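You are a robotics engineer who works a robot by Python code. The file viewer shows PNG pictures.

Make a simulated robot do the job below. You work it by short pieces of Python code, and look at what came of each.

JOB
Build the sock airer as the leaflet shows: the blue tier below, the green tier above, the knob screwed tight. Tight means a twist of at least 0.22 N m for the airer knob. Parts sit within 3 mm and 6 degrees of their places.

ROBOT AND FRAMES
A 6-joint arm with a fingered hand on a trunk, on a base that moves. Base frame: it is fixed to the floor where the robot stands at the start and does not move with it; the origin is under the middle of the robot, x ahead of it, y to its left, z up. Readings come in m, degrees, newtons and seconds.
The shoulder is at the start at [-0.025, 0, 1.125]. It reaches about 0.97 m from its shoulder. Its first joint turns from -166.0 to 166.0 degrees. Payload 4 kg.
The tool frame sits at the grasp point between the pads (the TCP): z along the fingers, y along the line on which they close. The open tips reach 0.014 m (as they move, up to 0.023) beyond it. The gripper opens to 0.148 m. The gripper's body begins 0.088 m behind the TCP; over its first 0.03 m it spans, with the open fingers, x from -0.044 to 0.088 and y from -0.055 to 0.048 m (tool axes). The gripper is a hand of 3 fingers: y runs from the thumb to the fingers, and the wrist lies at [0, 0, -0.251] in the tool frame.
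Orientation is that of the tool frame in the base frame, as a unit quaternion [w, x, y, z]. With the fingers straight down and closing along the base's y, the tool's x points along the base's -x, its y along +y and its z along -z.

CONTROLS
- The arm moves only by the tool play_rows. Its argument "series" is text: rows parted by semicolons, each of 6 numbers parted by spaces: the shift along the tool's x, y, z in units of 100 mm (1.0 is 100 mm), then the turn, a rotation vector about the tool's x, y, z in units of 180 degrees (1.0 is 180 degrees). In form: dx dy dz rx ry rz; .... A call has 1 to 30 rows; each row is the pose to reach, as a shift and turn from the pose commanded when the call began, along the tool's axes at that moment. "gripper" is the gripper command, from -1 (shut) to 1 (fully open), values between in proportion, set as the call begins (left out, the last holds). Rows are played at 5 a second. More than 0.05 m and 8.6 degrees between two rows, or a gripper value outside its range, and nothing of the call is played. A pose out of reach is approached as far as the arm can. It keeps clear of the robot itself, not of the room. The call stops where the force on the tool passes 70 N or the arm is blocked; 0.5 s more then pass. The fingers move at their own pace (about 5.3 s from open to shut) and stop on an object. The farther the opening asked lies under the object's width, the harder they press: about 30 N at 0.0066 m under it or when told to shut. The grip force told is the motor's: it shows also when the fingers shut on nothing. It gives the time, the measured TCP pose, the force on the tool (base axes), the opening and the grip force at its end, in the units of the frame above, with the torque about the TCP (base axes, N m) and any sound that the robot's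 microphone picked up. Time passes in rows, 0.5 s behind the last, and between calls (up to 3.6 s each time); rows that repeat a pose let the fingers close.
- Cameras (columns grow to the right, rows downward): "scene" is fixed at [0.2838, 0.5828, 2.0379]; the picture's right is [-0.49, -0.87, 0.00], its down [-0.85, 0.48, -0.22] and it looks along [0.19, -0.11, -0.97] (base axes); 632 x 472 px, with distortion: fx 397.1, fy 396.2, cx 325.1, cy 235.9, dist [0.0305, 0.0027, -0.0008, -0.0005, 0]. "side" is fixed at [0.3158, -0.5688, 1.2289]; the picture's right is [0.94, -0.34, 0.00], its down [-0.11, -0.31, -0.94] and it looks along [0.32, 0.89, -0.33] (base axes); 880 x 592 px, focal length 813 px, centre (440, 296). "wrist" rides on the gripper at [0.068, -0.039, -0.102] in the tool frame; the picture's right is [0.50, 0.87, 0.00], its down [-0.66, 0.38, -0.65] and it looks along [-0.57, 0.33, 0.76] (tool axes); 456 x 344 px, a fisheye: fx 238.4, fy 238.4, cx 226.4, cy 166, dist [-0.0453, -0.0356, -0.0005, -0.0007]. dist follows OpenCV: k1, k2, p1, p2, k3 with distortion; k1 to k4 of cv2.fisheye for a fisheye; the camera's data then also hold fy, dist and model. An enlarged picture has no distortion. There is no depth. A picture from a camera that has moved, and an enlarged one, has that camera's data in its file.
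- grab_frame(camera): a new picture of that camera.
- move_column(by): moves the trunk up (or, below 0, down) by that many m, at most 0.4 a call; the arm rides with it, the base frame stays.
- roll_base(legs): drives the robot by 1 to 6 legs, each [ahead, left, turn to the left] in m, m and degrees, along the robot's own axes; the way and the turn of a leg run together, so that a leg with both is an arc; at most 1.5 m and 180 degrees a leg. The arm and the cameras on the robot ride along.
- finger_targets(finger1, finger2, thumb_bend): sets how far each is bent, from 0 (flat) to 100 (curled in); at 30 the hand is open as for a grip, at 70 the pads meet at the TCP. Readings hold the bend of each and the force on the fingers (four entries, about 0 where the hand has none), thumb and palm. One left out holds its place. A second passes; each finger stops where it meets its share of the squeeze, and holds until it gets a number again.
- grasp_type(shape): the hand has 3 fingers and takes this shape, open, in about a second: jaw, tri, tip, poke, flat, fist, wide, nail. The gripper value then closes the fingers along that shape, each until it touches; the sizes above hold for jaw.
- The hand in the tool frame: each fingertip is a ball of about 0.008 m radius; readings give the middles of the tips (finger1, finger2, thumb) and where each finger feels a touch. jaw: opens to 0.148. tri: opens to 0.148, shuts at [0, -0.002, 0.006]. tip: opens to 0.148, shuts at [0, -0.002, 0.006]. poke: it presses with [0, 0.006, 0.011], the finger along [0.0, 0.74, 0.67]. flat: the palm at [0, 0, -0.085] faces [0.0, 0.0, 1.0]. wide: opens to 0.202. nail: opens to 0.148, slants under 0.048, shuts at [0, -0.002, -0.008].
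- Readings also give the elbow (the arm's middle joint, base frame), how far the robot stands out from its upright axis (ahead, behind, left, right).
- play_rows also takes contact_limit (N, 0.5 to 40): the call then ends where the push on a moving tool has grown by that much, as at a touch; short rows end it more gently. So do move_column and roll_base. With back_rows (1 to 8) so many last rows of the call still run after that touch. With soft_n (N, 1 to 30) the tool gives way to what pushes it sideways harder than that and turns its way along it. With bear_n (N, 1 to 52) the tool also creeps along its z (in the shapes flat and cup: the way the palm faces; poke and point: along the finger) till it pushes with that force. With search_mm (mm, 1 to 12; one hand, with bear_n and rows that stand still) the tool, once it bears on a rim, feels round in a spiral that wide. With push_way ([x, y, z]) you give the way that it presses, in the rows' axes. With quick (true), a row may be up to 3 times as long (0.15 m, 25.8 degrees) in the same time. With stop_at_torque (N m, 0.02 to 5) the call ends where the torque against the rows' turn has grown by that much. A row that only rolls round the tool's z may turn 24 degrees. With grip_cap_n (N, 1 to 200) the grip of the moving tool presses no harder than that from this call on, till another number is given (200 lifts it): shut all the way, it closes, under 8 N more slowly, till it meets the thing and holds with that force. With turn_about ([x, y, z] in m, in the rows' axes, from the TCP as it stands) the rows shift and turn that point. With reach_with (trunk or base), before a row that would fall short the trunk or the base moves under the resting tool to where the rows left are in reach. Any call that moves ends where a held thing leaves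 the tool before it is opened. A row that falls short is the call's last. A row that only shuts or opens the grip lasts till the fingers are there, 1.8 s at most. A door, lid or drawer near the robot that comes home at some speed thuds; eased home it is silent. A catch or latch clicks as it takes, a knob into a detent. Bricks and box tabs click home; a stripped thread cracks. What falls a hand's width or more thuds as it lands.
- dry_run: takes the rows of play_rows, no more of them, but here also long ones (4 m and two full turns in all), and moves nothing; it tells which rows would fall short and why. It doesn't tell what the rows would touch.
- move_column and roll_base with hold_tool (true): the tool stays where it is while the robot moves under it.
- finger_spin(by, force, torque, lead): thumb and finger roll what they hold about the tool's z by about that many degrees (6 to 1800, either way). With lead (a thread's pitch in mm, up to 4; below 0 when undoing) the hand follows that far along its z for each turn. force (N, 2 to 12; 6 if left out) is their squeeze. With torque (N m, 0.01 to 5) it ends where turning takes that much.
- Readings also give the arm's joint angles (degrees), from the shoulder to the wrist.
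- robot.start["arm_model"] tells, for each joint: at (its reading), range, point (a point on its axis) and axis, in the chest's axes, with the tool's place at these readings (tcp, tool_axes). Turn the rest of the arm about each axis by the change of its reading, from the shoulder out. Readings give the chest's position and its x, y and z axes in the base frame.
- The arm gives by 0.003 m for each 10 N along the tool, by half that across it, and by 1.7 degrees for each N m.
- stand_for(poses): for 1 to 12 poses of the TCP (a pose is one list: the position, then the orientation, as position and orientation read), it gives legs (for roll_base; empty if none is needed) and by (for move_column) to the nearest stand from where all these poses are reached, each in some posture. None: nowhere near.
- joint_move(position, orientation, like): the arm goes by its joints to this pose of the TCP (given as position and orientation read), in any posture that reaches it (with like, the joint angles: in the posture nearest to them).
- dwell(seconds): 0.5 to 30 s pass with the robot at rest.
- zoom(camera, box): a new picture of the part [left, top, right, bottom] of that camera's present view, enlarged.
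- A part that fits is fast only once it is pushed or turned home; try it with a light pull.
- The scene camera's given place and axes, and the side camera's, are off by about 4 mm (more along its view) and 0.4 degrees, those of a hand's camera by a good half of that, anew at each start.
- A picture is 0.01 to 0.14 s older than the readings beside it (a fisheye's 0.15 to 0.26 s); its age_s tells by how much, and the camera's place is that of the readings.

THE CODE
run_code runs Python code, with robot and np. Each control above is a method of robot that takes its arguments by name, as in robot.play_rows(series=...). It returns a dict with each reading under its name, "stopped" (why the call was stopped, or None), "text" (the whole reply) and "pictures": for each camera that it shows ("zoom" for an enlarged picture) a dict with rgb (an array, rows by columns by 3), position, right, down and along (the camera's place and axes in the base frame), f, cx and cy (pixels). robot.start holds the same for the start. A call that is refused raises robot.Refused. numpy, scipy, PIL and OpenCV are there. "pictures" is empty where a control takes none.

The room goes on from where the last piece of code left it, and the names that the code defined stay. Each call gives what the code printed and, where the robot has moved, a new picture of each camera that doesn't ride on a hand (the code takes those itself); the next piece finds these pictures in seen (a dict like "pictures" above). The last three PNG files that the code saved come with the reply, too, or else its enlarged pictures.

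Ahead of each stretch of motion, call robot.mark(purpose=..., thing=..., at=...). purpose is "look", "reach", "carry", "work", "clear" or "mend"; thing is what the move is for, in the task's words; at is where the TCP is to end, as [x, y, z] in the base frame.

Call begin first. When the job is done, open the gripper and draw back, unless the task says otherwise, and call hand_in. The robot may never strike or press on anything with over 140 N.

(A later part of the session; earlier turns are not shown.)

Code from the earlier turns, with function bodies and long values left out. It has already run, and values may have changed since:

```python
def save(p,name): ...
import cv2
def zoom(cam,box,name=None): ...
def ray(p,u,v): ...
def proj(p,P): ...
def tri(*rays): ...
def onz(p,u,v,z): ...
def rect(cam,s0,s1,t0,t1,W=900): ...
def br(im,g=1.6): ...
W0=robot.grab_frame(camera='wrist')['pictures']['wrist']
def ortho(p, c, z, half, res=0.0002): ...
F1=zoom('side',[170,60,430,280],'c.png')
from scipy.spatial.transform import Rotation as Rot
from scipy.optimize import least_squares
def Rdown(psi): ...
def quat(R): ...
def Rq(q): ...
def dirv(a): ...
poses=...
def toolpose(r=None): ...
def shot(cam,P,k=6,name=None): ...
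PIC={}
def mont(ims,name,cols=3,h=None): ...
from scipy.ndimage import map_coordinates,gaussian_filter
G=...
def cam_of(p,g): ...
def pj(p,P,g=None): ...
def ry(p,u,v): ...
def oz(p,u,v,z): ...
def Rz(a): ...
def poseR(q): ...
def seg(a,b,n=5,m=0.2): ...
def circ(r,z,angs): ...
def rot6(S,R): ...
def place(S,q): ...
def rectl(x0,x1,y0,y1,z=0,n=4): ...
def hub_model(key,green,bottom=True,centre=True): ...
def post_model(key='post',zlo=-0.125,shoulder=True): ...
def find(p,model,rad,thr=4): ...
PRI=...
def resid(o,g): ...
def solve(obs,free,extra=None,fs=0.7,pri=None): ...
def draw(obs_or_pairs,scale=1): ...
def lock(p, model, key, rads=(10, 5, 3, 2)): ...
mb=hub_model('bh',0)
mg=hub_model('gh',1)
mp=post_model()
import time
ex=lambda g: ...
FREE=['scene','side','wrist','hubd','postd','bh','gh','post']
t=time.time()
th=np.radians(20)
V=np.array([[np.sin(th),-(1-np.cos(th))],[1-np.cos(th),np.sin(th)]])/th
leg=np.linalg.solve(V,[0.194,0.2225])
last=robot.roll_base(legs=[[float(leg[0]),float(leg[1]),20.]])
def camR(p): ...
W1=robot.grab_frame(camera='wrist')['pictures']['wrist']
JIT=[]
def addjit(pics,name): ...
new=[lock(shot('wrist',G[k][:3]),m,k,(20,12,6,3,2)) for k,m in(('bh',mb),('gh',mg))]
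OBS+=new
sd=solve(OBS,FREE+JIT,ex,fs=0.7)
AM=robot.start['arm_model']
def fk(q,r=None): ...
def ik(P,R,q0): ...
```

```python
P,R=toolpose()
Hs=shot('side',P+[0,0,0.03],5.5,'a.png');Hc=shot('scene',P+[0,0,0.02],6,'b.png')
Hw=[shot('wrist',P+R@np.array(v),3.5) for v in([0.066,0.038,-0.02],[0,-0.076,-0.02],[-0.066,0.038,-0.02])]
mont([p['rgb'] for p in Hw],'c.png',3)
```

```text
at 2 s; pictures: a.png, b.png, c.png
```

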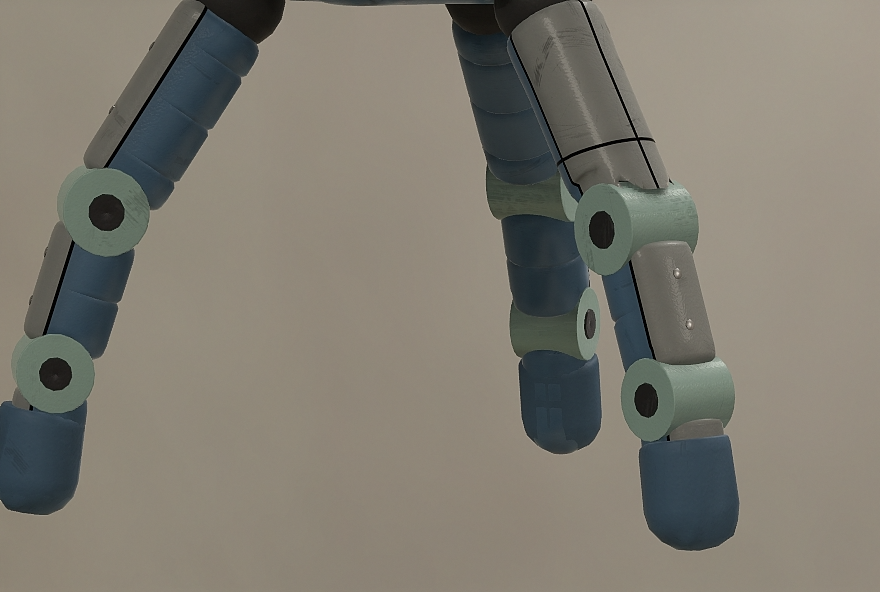

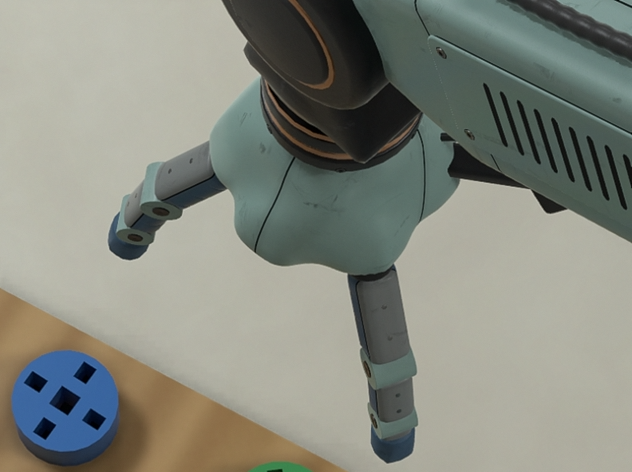

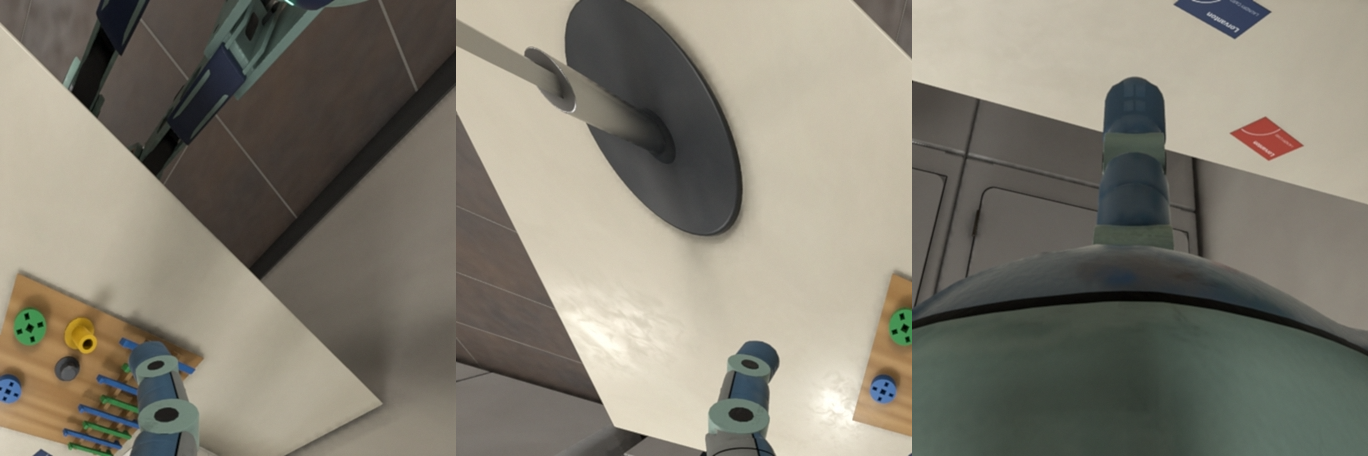

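```python
el=np.arctan2(0.654,0.7566)
RM=np.array([[.5,np.sqrt(.75),0],[-np.cos(el)*np.sqrt(.75),np.cos(el)*.5,-np.sin(el)],[-np.sin(el)*np.sqrt(.75),np.sin(el)*.5,np.cos(el)]]).T
TM=np.array([0.06755,-0.039,-0.102])
def tool_from(W):
    R=camR(W)@RM.T;return np.array(W['position'])-R@TM,R
print(tool_from(W0),tool_from(W1))
TP={'j0':tool_from(W0),'j1':tool_from(W1)}
def tp(g,j):
    P,R=TP[j];dR=Rot.from_rotvec(g[j][3:]).as_matrix();c=P+R@TM
    return c+g[j][:3]+dR@(P-c),dR@R
G['hand']=np.array([0.066,-0.045,0.0105,0.078,-0.014,0.0095]);PRI['hand']=(G['hand'].copy(),np.ones(6)*.005)
def cap_obs(p,j,items):
    pts=[]
    gray=p['rgb'].astype(float).mean(2)
    for fi,k,u,v in items:
        w=26;x0,y0=max(u-w,0),max(v-w,0);sub=gaussian_filter(gray[y0:v+w,x0:u+w],0.7)
        thr=sub[v-y0,u-x0]+22
        n,lab=cv2.connectedComponents((sub<thr).astype(np.uint8));ys,xs=np.nonzero(lab==lab[v-y0,u-x0])
        c=np.array([xs.mean()+x0,ys.mean()+y0])
        if np.linalg.norm(c-[u,v])>2.5: c=np.array([u,v],float)
        pts.append(c)
    def m(g,p):
        P,R=tp(g,j);out=[]
        for fi,k,u,v in items:
            a=np.radians([30,150,270][fi]);er=np.array([np.cos(a),np.sin(a),0]);et=np.array([-np.sin(a),np.cos(a),0])
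            r,z,w=g['hand'][3*k:3*k+3];s=np.sign((R@et)@(p['position']-P))
            X=P+R@(r*er+[0,0,z]+s*w*et);out+=[np.r_[X,0,0,1]]*2
        return np.array(out)
    n=len(items)
    return dict(p=p,model=m,ok=np.ones(2*n,bool),uv=np.repeat(pts,2,0),n=np.tile(np.eye(2),(n,1)))
F1=dict(F1);F1['cam']='side'
for p in Hw:p['jit']='j1'
HO=[cap_obs(Hs,'j1',[(0,0,107,212),(0,1,55,374),(2,0,601,230),(2,1,646,400),(1,1,589,324)]),
    cap_obs(Hc,'j1',[(1,0,160,211),(1,1,135,237)]),
    cap_obs(Hw[0],'j1',[(0,0,167,414),(0,1,154,365)]),cap_obs(Hw[1],'j1',[(2,0,285,414),(2,1,294,365)]),
    cap_obs(F1,'j0',[(0,0,206,227),(0,1,173,355),(1,0,694,202),(1,1,727,318)])]
OBS+=HO
PRI['j0']=(np.zeros(6),np.array([.005,.005,.001,.001,.001,.008]));PRI['j1']=(np.zeros(6),np.array([.0003]*3+[.001]*3))
FREE.append('hand')
solve(OBS,FREE+JIT,ex,fs=20);sd=solve(OBS,FREE+JIT,ex,fs=1)
for k in FREE+JIT: print(k,G[k],sd[k])
print([round(float(np.median(np.abs(resid(o,G)))),2) for o in OBS])
```

```text
(array([ 0.4237, -0.0398,  1.0987]), array([[-1.    ,  0.0005, -0.0009],
       [ 0.0005,  1.    ,  0.0014],
       [ 0.0009,  0.0014, -1.    ]])) (array([0.6051, 0.3422, 1.0971]), array([[-0.9343, -0.3564, -0.0003],
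       [-0.3564,  0.9343, -0.002 ],
       [ 0.001 , -0.0018, -1.    ]]))
scene [ 0.0054  0.007   0.0047  0.0018  0.0006 -0.0014] [0.0016 0.002  0.0026 0.0014 0.0011 0.0018]
side [ 0.0034  0.0059 -0.0068  0.0003 -0.0022 -0.001 ] [0.0018 0.0026 0.0016 0.0005 0.0004 0.0018]
wrist [ 0.0041 -0.0013 -0.0012  0.0004  0.     -0.0007] [0.0004 0.0003 0.0015 0.001  0.0009 0.0017]
hubd [0.0295 0.0125 0.0104 0.0084 0.0196 0.0261] [0.0001 0.0001 0.0001 0.0001 0.0001 0.0001]
postd [0.0121 0.0251 0.134  0.0145] [0.     0.0002 0.001  0.001 ]
bh [0.7097 0.4345 0.7882 0.4611] [0.0006 0.0008 0.0021 0.0028]
gh [0.5946 0.3631 0.7882 1.1843] [0.0004 0.0006 0.0021 0.0025]
post [0.7039 0.0061 1.006  0.4302] [0.0007 0.0011 0.0017 0.0039]
hand [ 0.0665 -0.0434  0.0092  0.0783 -0.0114  0.0081] [0.0002 0.0016 0.0002 0.0003 0.0016 0.0002]
j0 [ 0.0028  0.0032 -0.0015  0.     -0.0007  0.0055] [0.0009 0.0012 0.0004 0.0008 0.0007 0.0012]
j1 [-0.0001 -0.0001  0.0001 -0.0005  0.0007  0.0001] [0.0003 0.0003 0.0003 0.0008 0.0007 0.001 ]
[0.1, 0.09, 0.11, 0.09, 0.1, 0.2, 0.06, 0.09, 0.13, 0.1, 0.12, 0.09, 0.09, 0.15, 0.4, 8.0, 0.37, 0.64, 0.25]
at 2 s; pictures: none, as the robot has not moved
```

```python
for o in HO: print(resid(o,G))
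mont(draw(HO[:2]),'a.png',2)
P,R=tp(G,'j1')
for tip in last['fingertips']:
    print(pj(Hs,P+R@(np.array(tip)+[0,0,0.008])),pj(Hc,P+R@np.array(tip)))
print({k:v for k,v in Hc.items() if k not in('rgb','_f')})
```

```text
[-0.1594  0.2032 -1.8815  0.353   0.3037 -0.6211 -0.4379  1.3161  0.7621  0.0731]
[15.4346  0.4399 14.8741 -1.1264]
[-0.7939 -0.5045  0.2261  0.1012]
[-0.3661 -0.304   1.5575  0.9068]
[ 0.3755 -0.0668  0.0796 -0.8838 -0.1293 -0.0543 -3.7603 -1.2686]
[[ 36.6694 494.3917]] [[406.9622 434.7818]]
[[560.9898 433.3759]] [[144.9683 233.875 ]]
[[688.5983 526.967 ]] [[452.5863 124.6122]]
{'position': array([0.2838, 0.5828, 2.0379]), 'right': array([-0.4943, -0.8693,  0.    ]), 'down': array([-0.8476,  0.4819, -0.2222]), 'along': array([ 0.1931, -0.1098, -0.975 ]), 'f': 2386.0, 'cx': 194.8, 'cy': 679.5, 'age_s': 0.091, 'cam': 'scene', 'tool': (array([0.605 , 0.3426, 1.0971]), array([[-0.9344, -0.3562,  0.    ],
       [-0.3562,  0.9344,  0.    ],
       [-0.    ,  0.    , -1.    ]])), '_R': array([[-0.4943, -0.8476,  0.1931],
       [-0.8693,  0.4819, -0.1098],
       [ 0.    , -0.2222, -0.975 ]])}
at 2 s; pictures: a.png
```

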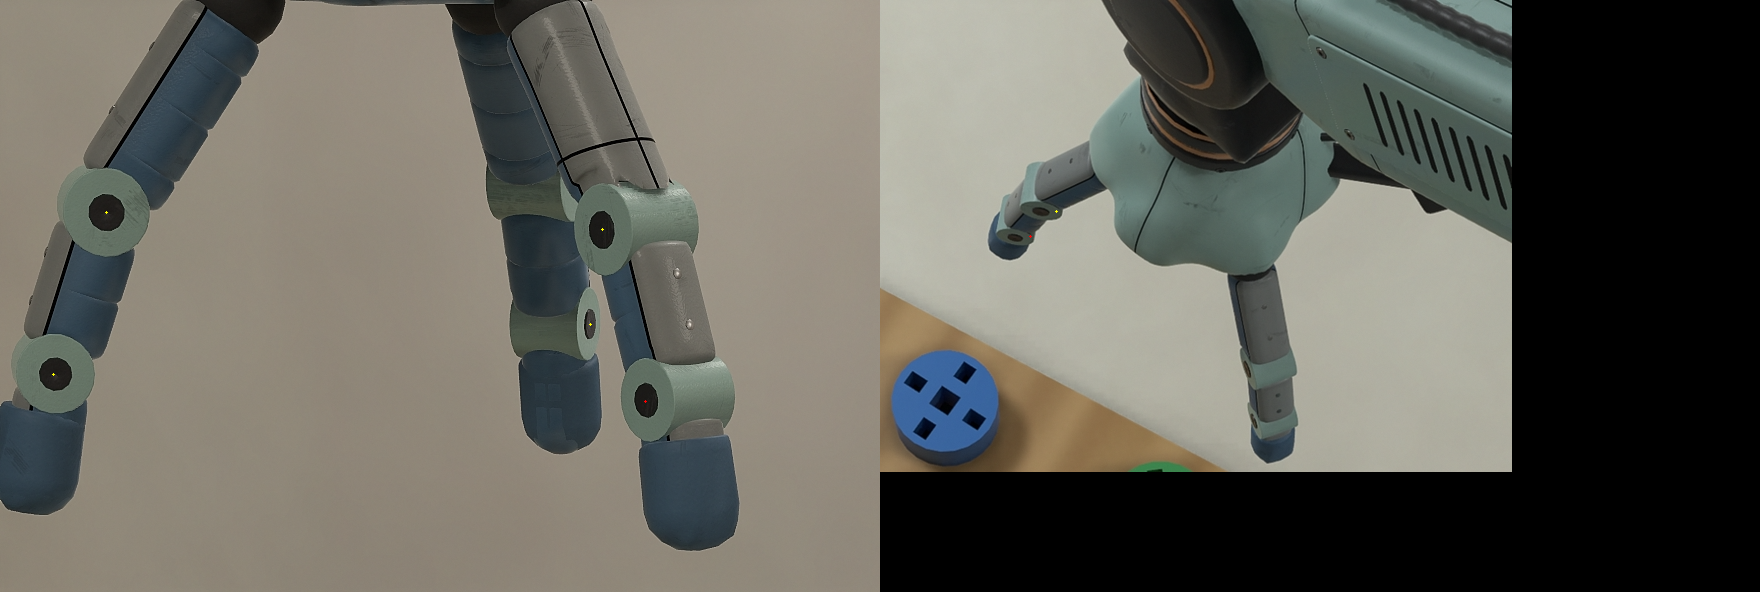

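```python
Gs={k:v.copy() for k,v in G.items()}
def rep(sd,keys):
    for k in keys: print(k,G[k],sd[k])
    print([round(float(np.median(np.abs(resid(o,G)))),2) for o in OBS])
sd=solve(OBS+[HO[1]]*4,FREE+JIT,ex,fs=50);rep(sd,FREE+JIT)
for o in HO: print(resid(o,G))
sd=solve(OBS+[HO[1]]*4,FREE+JIT,ex,fs=50,pri={k:(np.zeros(6),np.ones(6)*.03) for k in('scene','side','j0','wrist')});rep(sd,FREE+JIT)
for o in HO: print(resid(o,G))
```

```text
scene [ 0.     -0.0016  0.0021  0.0046 -0.0026  0.0008] [0.0013 0.0016 0.0026 0.0011 0.0008 0.0017]
side [ 0.0019  0.0037 -0.0066 -0.     -0.0015 -0.0019] [0.0017 0.0026 0.0016 0.0004 0.0004 0.0017]
wrist [ 0.0049 -0.0017 -0.002   0.004   0.0026 -0.0002] [0.0003 0.0003 0.0015 0.0009 0.0008 0.0016]
hubd [0.0295 0.0125 0.0104 0.0084 0.0196 0.0261] [0.0001 0.0001 0.0001 0.0001 0.0001 0.0001]
postd [0.0121 0.025  0.134  0.0145] [0.     0.0002 0.001  0.001 ]
bh [0.7081 0.4304 0.7885 0.4608] [0.0005 0.0006 0.0021 0.0027]
gh [0.5932 0.3593 0.7886 1.1835] [0.0004 0.0005 0.0021 0.0024]
post [0.7023 0.003  1.006  0.4302] [0.0007 0.001  0.0017 0.0038]
hand [ 0.067  -0.0431  0.0092  0.0788 -0.0111  0.0084] [0.0002 0.0016 0.0002 0.0002 0.0016 0.0002]
j0 [ 0.0019  0.0015 -0.0018  0.0025 -0.0023  0.0038] [0.0008 0.0012 0.0004 0.0008 0.0007 0.0012]
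j1 [-0.     -0.      0.0002 -0.0035  0.0016 -0.0001] [0.0003 0.0003 0.0003 0.0007 0.0007 0.0009]
[0.19, 0.3, 0.3, 0.28, 0.12, 0.2, 0.08, 0.1, 0.15, 0.13, 0.11, 0.05, 0.14, 0.25, 0.92, 0.62, 0.73, 1.55, 0.56]
[-1.3389  0.0435 -2.8812  0.303   2.3616 -1.5761  0.4952  0.2767  2.6697  0.4678]
[ 0.626   0.6215  0.8684 -0.083 ]
[-1.4972  0.4489 -0.2696  1.006 ]
[1.3514 0.469  3.0988 1.7567]
[ 0.1416  0.795  -0.4835  0.1003  1.9415 -0.3932 -0.6453 -1.7119]
scene [ 0.0027 -0.0018  0.0003  0.0032 -0.0015  0.0016] [0.0025 0.0028 0.0074 0.0015 0.001  0.0028]
side [ 0.005   0.0069 -0.0048  0.0003 -0.0019  0.0002] [0.0033 0.0066 0.0036 0.0005 0.0004 0.0029]
wrist [ 0.0043 -0.0008 -0.0048  0.0098  0.0053 -0.0022] [0.0006 0.0004 0.0035 0.0014 0.0011 0.0027]
hubd [0.0293 0.0124 0.0103 0.0084 0.0195 0.026 ] [0.0002 0.0001 0.0001 0.0001 0.0001 0.0002]
postd [0.012  0.0249 0.134  0.0145] [0.0001 0.0003 0.001  0.001 ]
bh [0.7074 0.4296 0.7928 0.463 ] [0.0009 0.0009 0.0043 0.0035]
gh [0.5932 0.3586 0.7929 1.1856] [0.0004 0.0005 0.0043 0.0033]
post [0.7024 0.0042 1.0091 0.4321] [0.0012 0.0025 0.0036 0.0044]
hand [ 0.0667 -0.0457  0.0089  0.0784 -0.0137  0.0081] [0.0005 0.0035 0.0002 0.0006 0.0035 0.0002]
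j0 [ 0.0029  0.0014 -0.0026  0.0087 -0.0055  0.0036] [0.0017 0.0029 0.0004 0.0014 0.001  0.0012]
j1 [-0.     -0.      0.     -0.0008  0.001  -0.    ] [0.0003 0.0003 0.0003 0.0009 0.0008 0.001 ]
[0.18, 0.24, 0.22, 0.19, 0.14, 0.16, 0.06, 0.08, 0.14, 0.14, 0.11, 0.05, 0.17, 0.29, 1.09, 0.45, 1.15, 0.92, 0.99]
[-1.4345 -0.7078 -2.9321 -0.1969  2.2879 -1.5442  0.0582  0.7443  1.9091 -0.4965]
[ 0.5547  0.463   0.43   -0.0745]
[-2.5292  0.3163 -1.0511  1.2438]
[ 0.7462 -0.798   3.2009  1.0352]
[ 0.2512  1.6352 -0.0673  1.1587  1.4246 -0.8167 -0.7962 -1.9935]
at 2 s; pictures: none, as the robot has not moved
```

```python
PRI['wrist']=(np.zeros(6),np.array([.003]*3+[.007]*3));PRI['j0']=(np.zeros(6),np.array([.005,.005,.002,.005,.005,.008]))
CMD=[np.array([0.6051,0.3424,1.0971]),Rdown(200.87)]
def gv(g): return float(np.clip(2*g/0.148-1,-1,1))
def yaw(R): return float(np.degrees(np.arctan2(R[1,0],R[0,0])))
def rows_of(poses):
    P0,R0=CMD;out=[]
    for P,R in poses:
        d=R0.T@(P-P0)*10;rv=Rot.from_matrix(R0.T@R).as_rotvec()/np.pi
        out.append(' '.join('%.5f'%v for v in np.r_[d,rv]))
    return '; '.join(out)
def brief(r):
    P,R=toolpose(r)
    print('t',r['t'],'stop',r['stopped'],'P',P,'yaw %.2f'%yaw(R),'err mm',np.round((P-CMD[0])*1e3,1),'deg',np.round(np.degrees(Rot.from_matrix(R@CMD[1].T).as_rotvec()),2),'F',r['ft_force'],'T',r['wrist_torque'],'gap',r['finger_gap'],'grip',r['gripper_force'],r['finger forces'])
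    known=set(robot.start)|{'pictures','text'}
    ex_={k:v for k,v in r.items() if k not in known}
    if ex_: print(ex_)
def play(poses,**kw):
    global last
    r=robot.play_rows(series=rows_of(poses),**kw);last=r
    if r['stopped'] is None and 'bear_n' not in kw and 'soft_n' not in kw: CMD[:]=[np.array(poses[-1][0]),poses[-1][1]]
    else:
        print(r['text'][:400] if r['stopped'] else '');CMD[:]=[toolpose(r)[0],poses[-1][1]]
    brief(r);return r
def path(way,dpsi=0,R1=None,vmax=0.045,wmax=8.0,rnd=0.05,turn=(0,1),nmin=2,ramp=3):
    pts=[CMD[0]]+[np.array(w,float) for w in way];C=[pts[0]]
    for a,b,c in zip(pts,pts[1:],pts[2:]):
        la,lc=np.linalg.norm(b-a),np.linalg.norm(c-b)
        p=b+(a-b)/la*min(rnd,la*.5);q=b+(c-b)/lc*min(rnd,lc*.5)
        C+=[(1-t)**2*p+2*t*(1-t)*b+t*t*q for t in np.linspace(0,1,15)]
    C=np.array(C+[pts[-1]]);s=np.r_[0,np.cumsum(np.linalg.norm(np.diff(C,axis=0),axis=1)+1e-9)];L=s[-1]
    Rend=Rz(np.radians(dpsi))@CMD[1]
    rest=Rot.from_matrix(R1@Rend.T).as_rotvec() if R1 is not None else np.zeros(3)
    for n in range(nmin,200):
        k=np.arange(n)+.5;v=np.minimum(1,np.minimum(k,n-k)/ramp);u=np.cumsum(v)/v.sum()
        f=np.clip((u-turn[0])/(turn[1]-turn[0]),0,1)
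        if (v/v.sum()).max()*L<=vmax and np.diff(np.r_[0,f]).max()*np.hypot(dpsi,np.degrees(np.linalg.norm(rest)))<=wmax: break
    return [(np.array([np.interp(x*L,s,C[:,i]) for i in range(3)]),Rot.from_rotvec(rest*y).as_matrix()@Rz(np.radians(dpsi*y))@CMD[1]) for x,y in zip(u,f)]
pl=path([(0.7077,0.430,0.95),(0.7077,0.430,0.85)],dpsi=110-200.87);print(len(pl))
r=play(pl,gripper=gv(0.082))
print(r['fingertips'],r['joint angles'])
W2=robot.grab_frame(camera='wrist')['pictures']['wrist'];save(W2,'a.png');print(tool_from(W2))
```

```text
15
t 6.2 stop None P [0.7056 0.4274 0.8502] yaw 109.95 err mm [-2.1 -2.6  0.2] deg [-0.03  0.16 -0.05] F [-0.3, 0.1, -0.2] T [-0.01, -0.02, 0.0] gap 0.0813 grip 0.2 [0.0, 0.1, 0.1, 0.0, 0.1, 0.0]
{"joints allow a turn about the tool's z of": [170.0, -170.0]}
[[0.0429, 0.0246, 0.006], [-0.0416, 0.0235, 0.006], [0.0, -0.0494, 0.0067]] [-0.5, 43.4, 0.0, 86.6, 0.1, 42.5, 1.4]
(array([0.7059, 0.4291, 0.8506]), array([[-0.3401,  0.9404, -0.003 ],
       [ 0.9404,  0.3401, -0.0002],
       [ 0.0009, -0.0028, -1.    ]]))
at 6 s; pictures: scene, side, a.png
```

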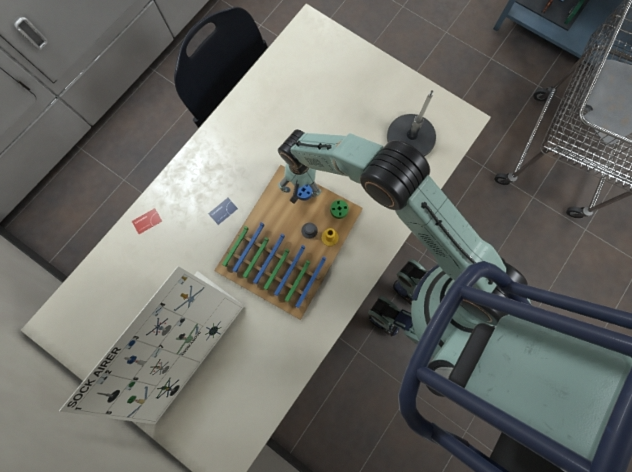

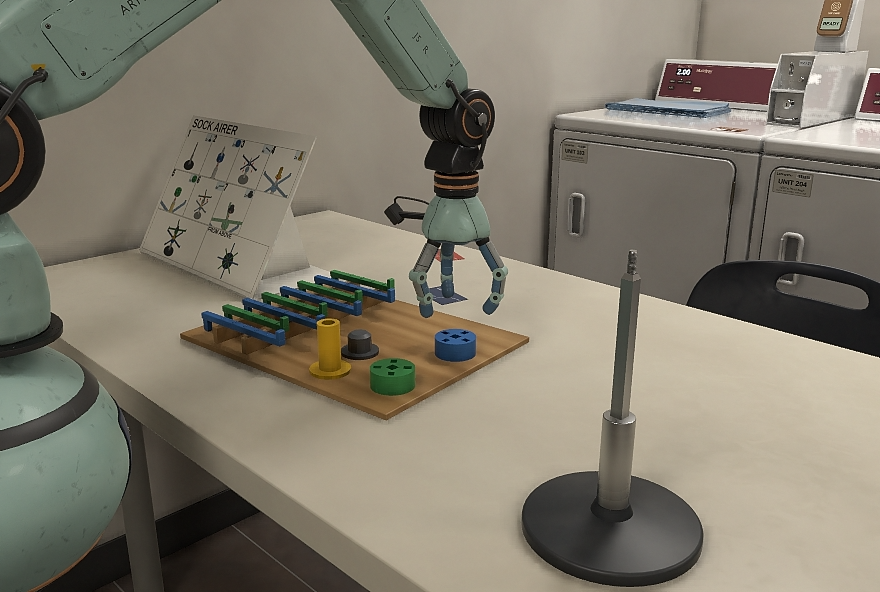

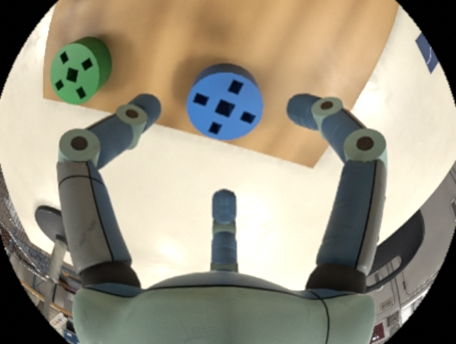

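```python
def newview(name):
    W=robot.grab_frame(camera='wrist')['pictures']['wrist'];TP[name]=tool_from(W)
    G[name]=np.zeros(6);PRI[name]=(np.zeros(6),np.array([.0004]*3+[.0015]*3));JIT.append(name);return W
def wshot(P,k,j=None):
    p=shot('wrist',P,k)
    if j:p['jit']=j
    return p
newview('j2')
new=[lock(wshot(G[k][:3],4,'j2'),m,k,(25,16,10,6,3,2)) for k,m in(('bh',mb),('gh',mg))]
for o in new: print(o['fit'],o['med'],o['ok'].sum())
OBS+=new
solve(OBS,FREE+JIT,ex,fs=30);sd=solve(OBS,FREE+JIT,ex,fs=1.5);rep(sd,FREE+JIT)
for o in HO: print(resid(o,G))
mont([o['im'] for o in new],'a.png',2)
Hs2=shot('side',(0.707,0.43,0.84),6,'b.png')
P,R=tp(G,'j2')
for tip in last['fingertips']:
    print(pj(Hs2,P+R@(np.array(tip))))
```

```text
[0.705  0.4293 0.7942 0.4595] 0.21462102008573697 128
[0.5905 0.359  0.7957 1.1835] 0.20303998149839192 126
scene [ 0.0066  0.0027 -0.0026  0.0005  0.0003 -0.0008] [0.0013 0.0019 0.0022 0.0013 0.001  0.0018]
side [ 0.0056  0.0122 -0.0049  0.0004 -0.0019 -0.0003] [0.0017 0.0017 0.0018 0.0004 0.0004 0.0018]
wrist [ 0.0043 -0.0007 -0.004   0.005   0.0024 -0.002 ] [0.0003 0.0004 0.0018 0.0012 0.0011 0.0019]
hubd [0.0292 0.0124 0.0103 0.0083 0.0194 0.0258] [0.0001 0.0001 0.     0.     0.     0.0001]
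postd [0.012  0.0248 0.134  0.0145] [0.     0.0002 0.001  0.001 ]
bh [0.7069 0.4305 0.7946 0.4611] [0.0004 0.0004 0.002  0.0023]
gh [0.5931 0.3599 0.7946 1.1848] [0.0003 0.0004 0.002  0.0025]
post [0.7016 0.0067 1.01   0.431 ] [0.0007 0.0007 0.0019 0.0038]
hand [ 0.0662 -0.0458  0.0093  0.0779 -0.0142  0.0085] [0.0002 0.0018 0.0003 0.0002 0.0018 0.0002]
j0 [ 0.0035  0.0042 -0.0018  0.0041 -0.0031  0.0036] [0.0008 0.0009 0.0004 0.0012 0.0011 0.0011]
j1 [-0.0005 -0.0004  0.0002 -0.0017  0.0006 -0.0006] [0.0003 0.0003 0.0003 0.0008 0.0008 0.0008]
j2 [ 0.0007  0.0006 -0.0002  0.0014 -0.0024  0.0025] [0.0003 0.0004 0.0004 0.0013 0.0012 0.001 ]
[0.13, 0.13, 0.1, 0.08, 0.11, 0.18, 0.04, 0.06, 0.15, 0.12, 0.13, 0.06, 0.13, 0.21, 0.44, 4.01, 1.27, 0.71, 0.36, 0.15, 0.22]
[ 0.3574  0.2085 -1.2383  0.1926  1.471  -1.1316 -0.2736  0.5267  4.7224 -0.263 ]
[ 8.0387  0.4275  7.4934 -0.5175]
[-3.4568  0.2101 -1.6581  0.8792]
[-0.2577 -0.3767  1.881   1.0337]
[ 0.2137  1.0002 -0.348   0.1723  2.5906 -0.3641  0.0277 -1.7765]
[[391.6567 212.9835]]
[[630.5834 306.8868]]
[[266.6893 332.1516]]
at 6 s; pictures: a.png, b.png
```

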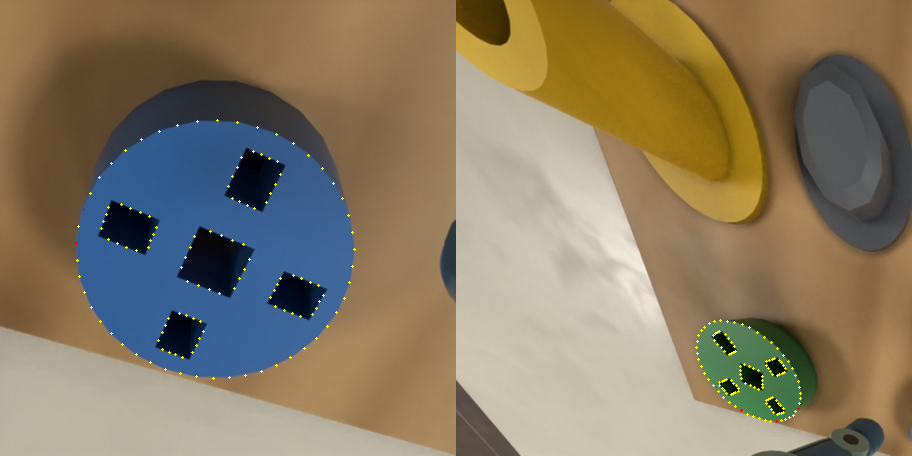

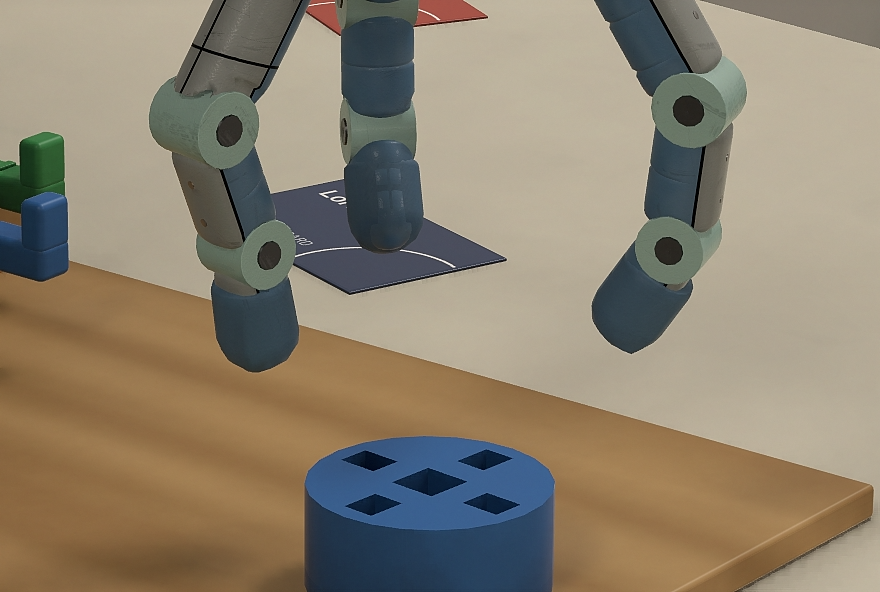

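```python
robot.mark(purpose='reach',thing='blue hub',at=[0.707,0.4305,0.794])
play(path([(0.7080,0.4308,0.794)],vmax=0.02))
def hold(n=1): return [(CMD[0].copy(),CMD[1])]*n
r=play(hold(1),gripper=-1,grip_cap_n=20)
print(r['fingertips'],r['bend'])
shot('side',(0.707,0.43,0.81),6,'a.png')
W=robot.grab_frame(camera='wrist')['pictures']['wrist'];save(W,'b.png');print(tool_from(W))
```

```text
t 7.7 stop None P [0.7094 0.4274 0.7933] yaw 109.95 err mm [ 1.4 -3.4 -0.7] deg [-0.03  0.16 -0.05] F [0.3, -0.4, -0.6] T [0.0, -0.02, -0.03] gap 0.0813 grip 0.1 [0.1, 0.0, 0.1, 0.1, 0.1, 0.0]
{"joints allow a turn about the tool's z of": [170.0, -170.0]}
t 9.3 stop None P [0.7095 0.4273 0.7935] yaw 109.95 err mm [ 1.5 -3.5 -0.5] deg [-0.03  0.16 -0.05] F [0.1, 0.5, -0.4] T [0.03, -0.04, -0.01] gap 0.053 grip 20.3 [16.3, 16.5, 0.1, 0.0, 16.9, 0.1]
{'mean force': [-0.15, 0.04, -0.11], 'touch': [[0.0257, 0.0154, 0.0058], [-0.0263, 0.0163, 0.0063], [0.0002, -0.0276, 0.0065]], "joints allow a turn about the tool's z of": [170.0, -170.0]}
[[0.0305, 0.0177, 0.0065], [-0.0301, 0.018, 0.0065], [0.0002, -0.0327, 0.0062]] [56.0, 56.0, 56.0]
(array([0.709 , 0.4291, 0.7942]), array([[-0.3398,  0.9405, -0.003 ],
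       [ 0.9405,  0.3398,  0.001 ],
       [ 0.0019, -0.0025, -1.    ]]))
at 9 s; pictures: scene, side, a.png, b.png
```

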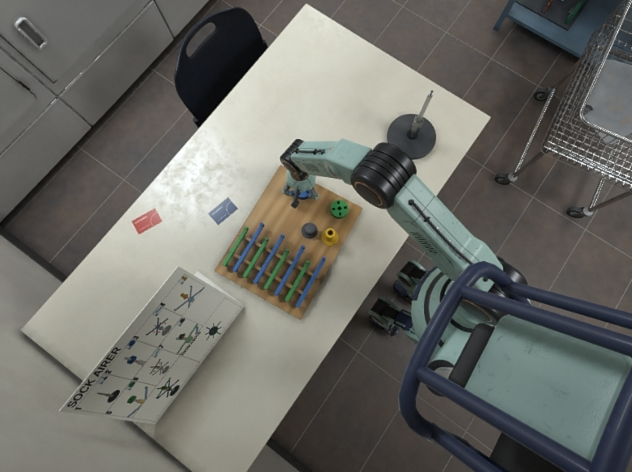

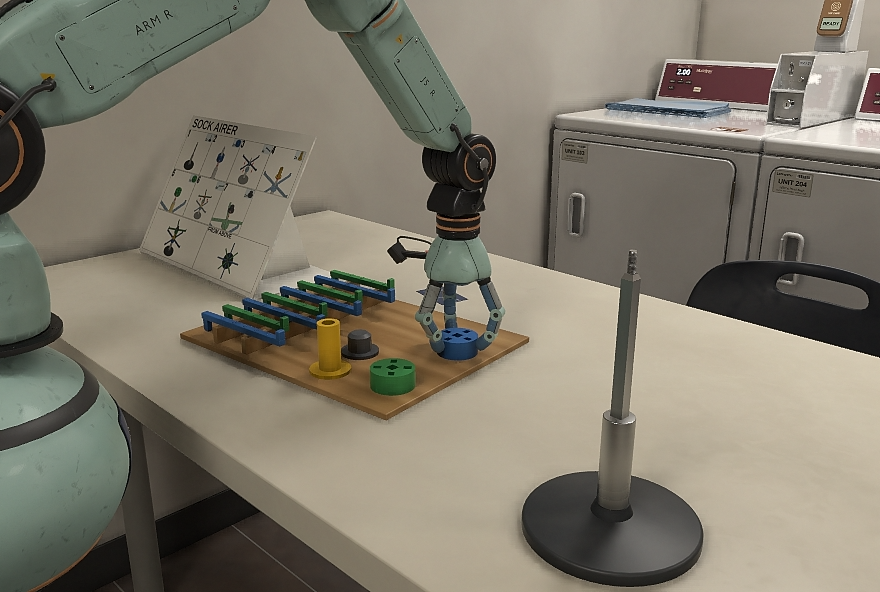

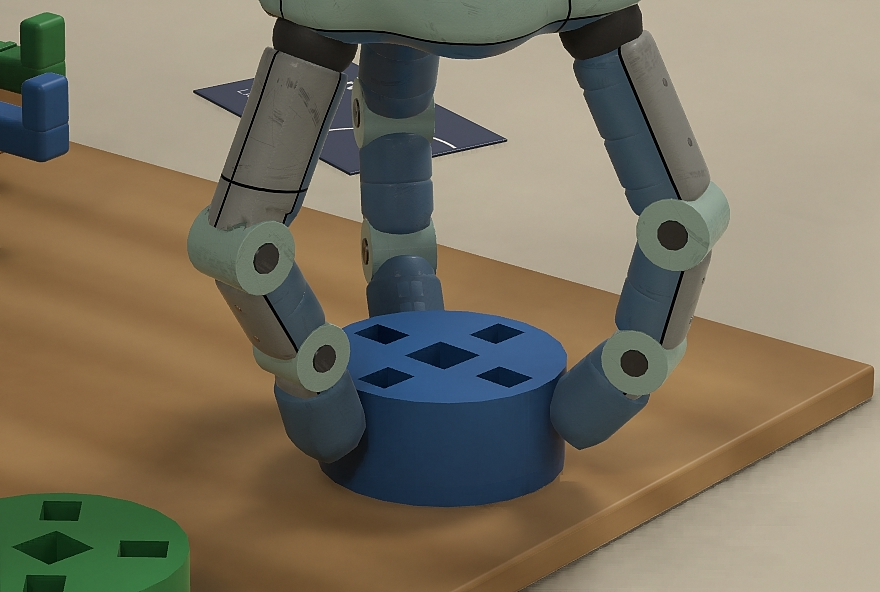

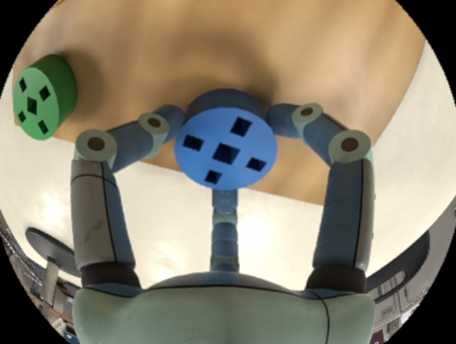

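```python
print(last['chest position'],last['trunk travel left (down, up)'],last['joint angles'])
newview('j3')
G['h3']=np.array([0.7095,0.4295,0.7946,0.461,0,0]);m3=hub_model('h3',0)
new=[lock(wshot(G['h3'][:3],3,'j3'),m3,'h3',(25,16,10,6,3,2)),lock(shot('side',G['h3'][:3]),m3,'h3',(16,10,6,3,2)),lock(wshot(G['gh'][:3],6,'j3'),mg,'gh',(25,16,10,6,3,2))]
for o in new: print(o['fit'],o['med'],o['ok'].sum())
mont([o['im'] for o in new],'a.png',3)
sd=solve(new[:2],['h3','j3'],fs=5);print(G['h3'],sd['h3'],G['j3'],[np.median(np.abs(resid(o,G))) for o in new[:2]])
P,R=tp(G,'j3');print('in hand',R.T@(G['h3'][:3]-P),np.degrees(G['h3'][3:]),yaw(R))
N3=new
```

```text
[0.1432, 0.208, 1.1298] [-0.274, 0.043] [-0.3, 49.9, 0.0, 84.6, 0.1, 38.1, 1.2]
[0.7096 0.4302 0.7948 0.4588 0.0041 0.0066] 0.1299274798080785 128
[0.7098 0.4304 0.7961 0.464  0.0007 0.0051] 0.09319854564130645 138
[0.5923 0.3587 0.7947 1.1816] 0.1827091675380667 125
[0.7099 0.4306 0.796  0.4605 0.0012 0.005 ] [0.0002 0.0004 0.0002 0.0023 0.0015 0.0014] [ 0.0001  0.0004  0.001  -0.0007 -0.0015  0.0009] [np.float64(0.1412413556345055), np.float64(0.13919503153948776)]
in hand [ 0.0008  0.0009 -0.0006] [26.3831  0.0667  0.2859] 109.91767133627495
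at 9 s; pictures: none, as the robot has not moved
```

```python
robot.mark(purpose='carry',thing='blue hub',at=[0.7016,0.0067,0.955])
r=play(path([(0.708,0.4308,0.93),(0.703,0.15,1.095),(0.7012,0.0060,1.095),(0.7012,0.0060,1.072)],dpsi=-1.7,rnd=0.08))
print(r['joint angles'])
W=newview('j4');save(W,'b.png');print(TP['j4'])
p4=shot('side',(0.7016,0.0067,1.045),6,'a.png')
w4=wshot(TP['j4'][0],3,'j4');save(w4,'c.png')
```

```text
t: 11.0
position: [0.7066, 0.3733, 0.9629]
orientation: [0.0, 0.579, 0.815, -0.001]
ft_force: [-0.4, -0.8, 0.3]
wrist_torque: [-0.03, 0.01, 0.01]
finger_gap: 0.0085
gripper_force: 0.1
shape: jaw
bend: [66.0, 66.0, 69.0]
finger forces: [0.1, 0.0, 0.0, 0.0, 0.0, 0.0]
fingertips: [[0.0132, 0.0074, 0.006], [-0.0137, 0.0084, 0.0054], [-0.0002, -0.0139, 0.0065]]
joint angles: [4.9, 30.7, 0.0, 89.3, 0.7,
t 11.0 stop stopped in row 6: the held thing left the tool; the commanded pose is now the measured one P [0.7066 0.3733 0.9629] yaw 109.22 err mm [0. 0. 0.] deg [-0.09  0.07  0.92] F [-0.4, -0.8, 0.3] T [-0.03, 0.01, 0.01] gap 0.0085 grip 0.1 [0.1, 0.0, 0.0, 0.0, 0.0, 0.0]
{"joints allow a turn about the tool's z of": [170.0, -160.0], 'stopped in row 6': 'the held thing left the tool; the commanded pose is now the measured one'}
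[4.9, 30.7, 0.0, 89.3, 0.7, 52.5, -3.7]
(array([0.7063, 0.3739, 0.9621]), array([[-0.3306,  0.9438, -0.0047],
       [ 0.9438,  0.3305, -0.0046],
       [-0.0028, -0.0059, -1.    ]]))
at 12 s; pictures: scene, side, b.png, a.png, c.png
```

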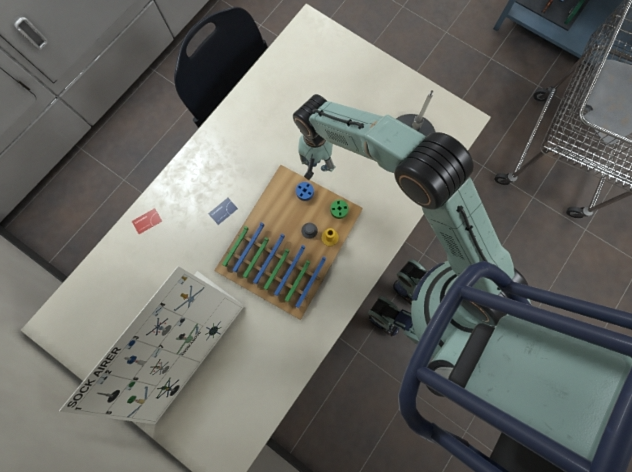

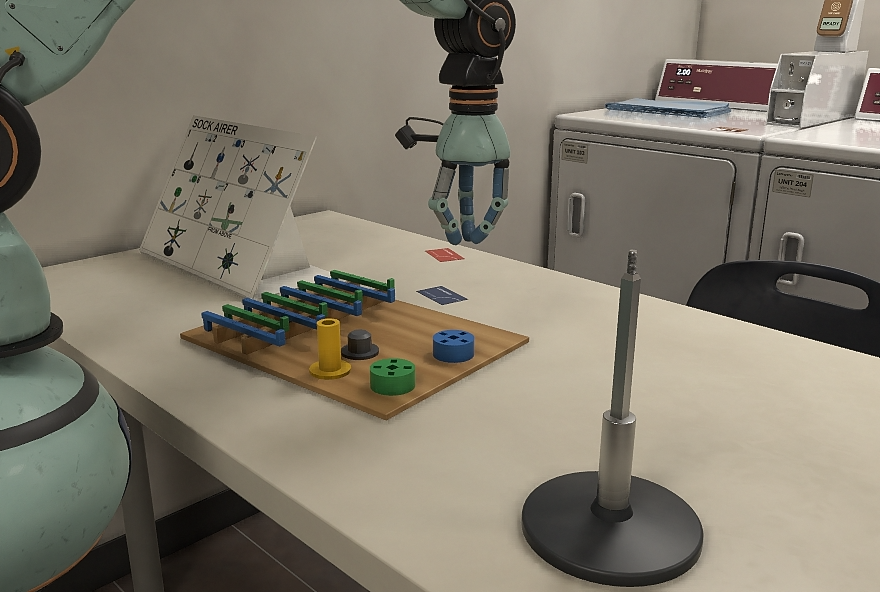

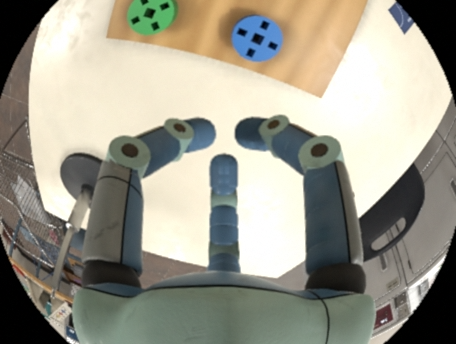

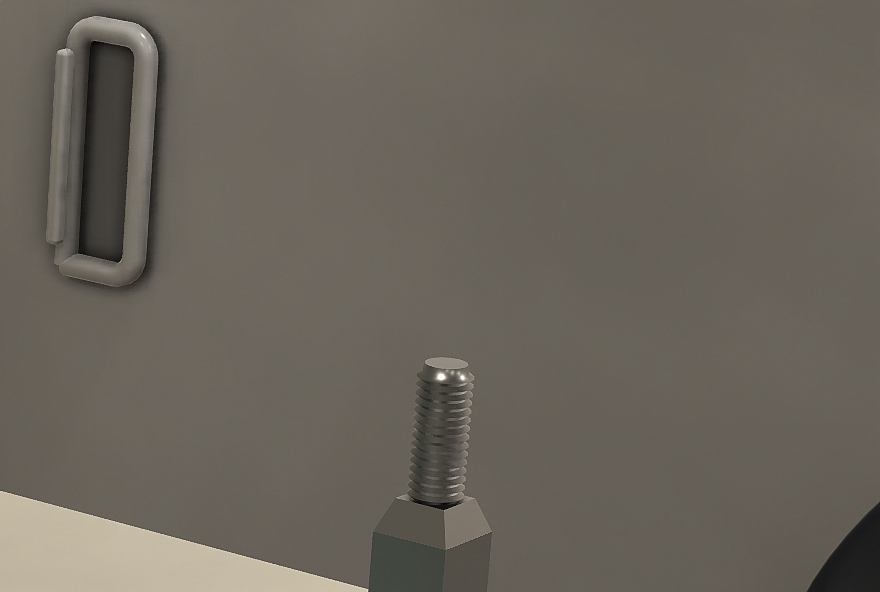

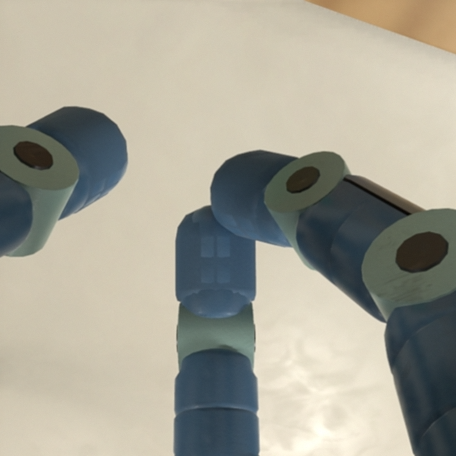

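```python
print(last['text'])
G['b2']=np.array([0.704,0.424,0.7946,0.461]);mb2=hub_model('b2',0)
pics=[wshot(G['b2'][:3],6,'j4'),shot('side',G['b2'][:3]),shot('scene',G['b2'][:3])]
new=[lock(p,mb2,'b2',(25,16,10,6,3,2)) for p in pics]
for o in new: print(o['fit'],o['med'],o['ok'].sum())
o=lock(wshot(G['post'][:3]-[0,0,.05],6,'j4'),mp,'post',(25,16,10,6,3,2));print(o['fit'],o['med'],o['ok'].sum())
mont([o['im'] for o in new+[o]],'a.png',2)
shot('side',TP['j4'][0]+[0,0,.03],6,'b.png')
```

```text
t: 11.0
position: [0.7066, 0.3733, 0.9629]
orientation: [0.0, 0.579, 0.815, -0.001]
ft_force: [-0.4, -0.8, 0.3]
wrist_torque: [-0.03, 0.01, 0.01]
finger_gap: 0.0085
gripper_force: 0.1
shape: jaw
bend: [66.0, 66.0, 69.0]
finger forces: [0.1, 0.0, 0.0, 0.0, 0.0, 0.0]
fingertips: [[0.0132, 0.0074, 0.006], [-0.0137, 0.0084, 0.0054], [-0.0002, -0.0139, 0.0065]]
joint angles: [4.9, 30.7, 0.0, 89.3, 0.7, 52.5, -3.7]
elbow: [0.4222, 0.2962, 1.3925]
joints allow a turn about the tool's z of: [170.0, -160.0]
trunk travel left (down, up): [-0.274, 0.043]
robot x, y, heading: [0.1929, 0.2235, 20.6]
stands out: [0.581, 0.278, 0.334, 0.26]
chest position: [0.1434, 0.2084, 1.1298]
chest axes: [[0.9262, 0.3526, -0.1334], [-0.3558, 0.9346, -0.0002], [0.1246, 0.0477, 0.9911]]
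stopped in row 6: the held thing left the tool; the commanded pose is now the measured one
[0.7011 0.4248 0.7945 0.4701] 0.09973763151881712 128
[0.703  0.4275 0.7949 0.474 ] 0.11092842726814665 147
[0.7035 0.4281 0.7942 0.4738] 0.08341356385518266 128
[0.6987 0.0061 1.0216 0.4244] 0.2572058745096321 71
at 13 s; pictures: a.png, b.png
```

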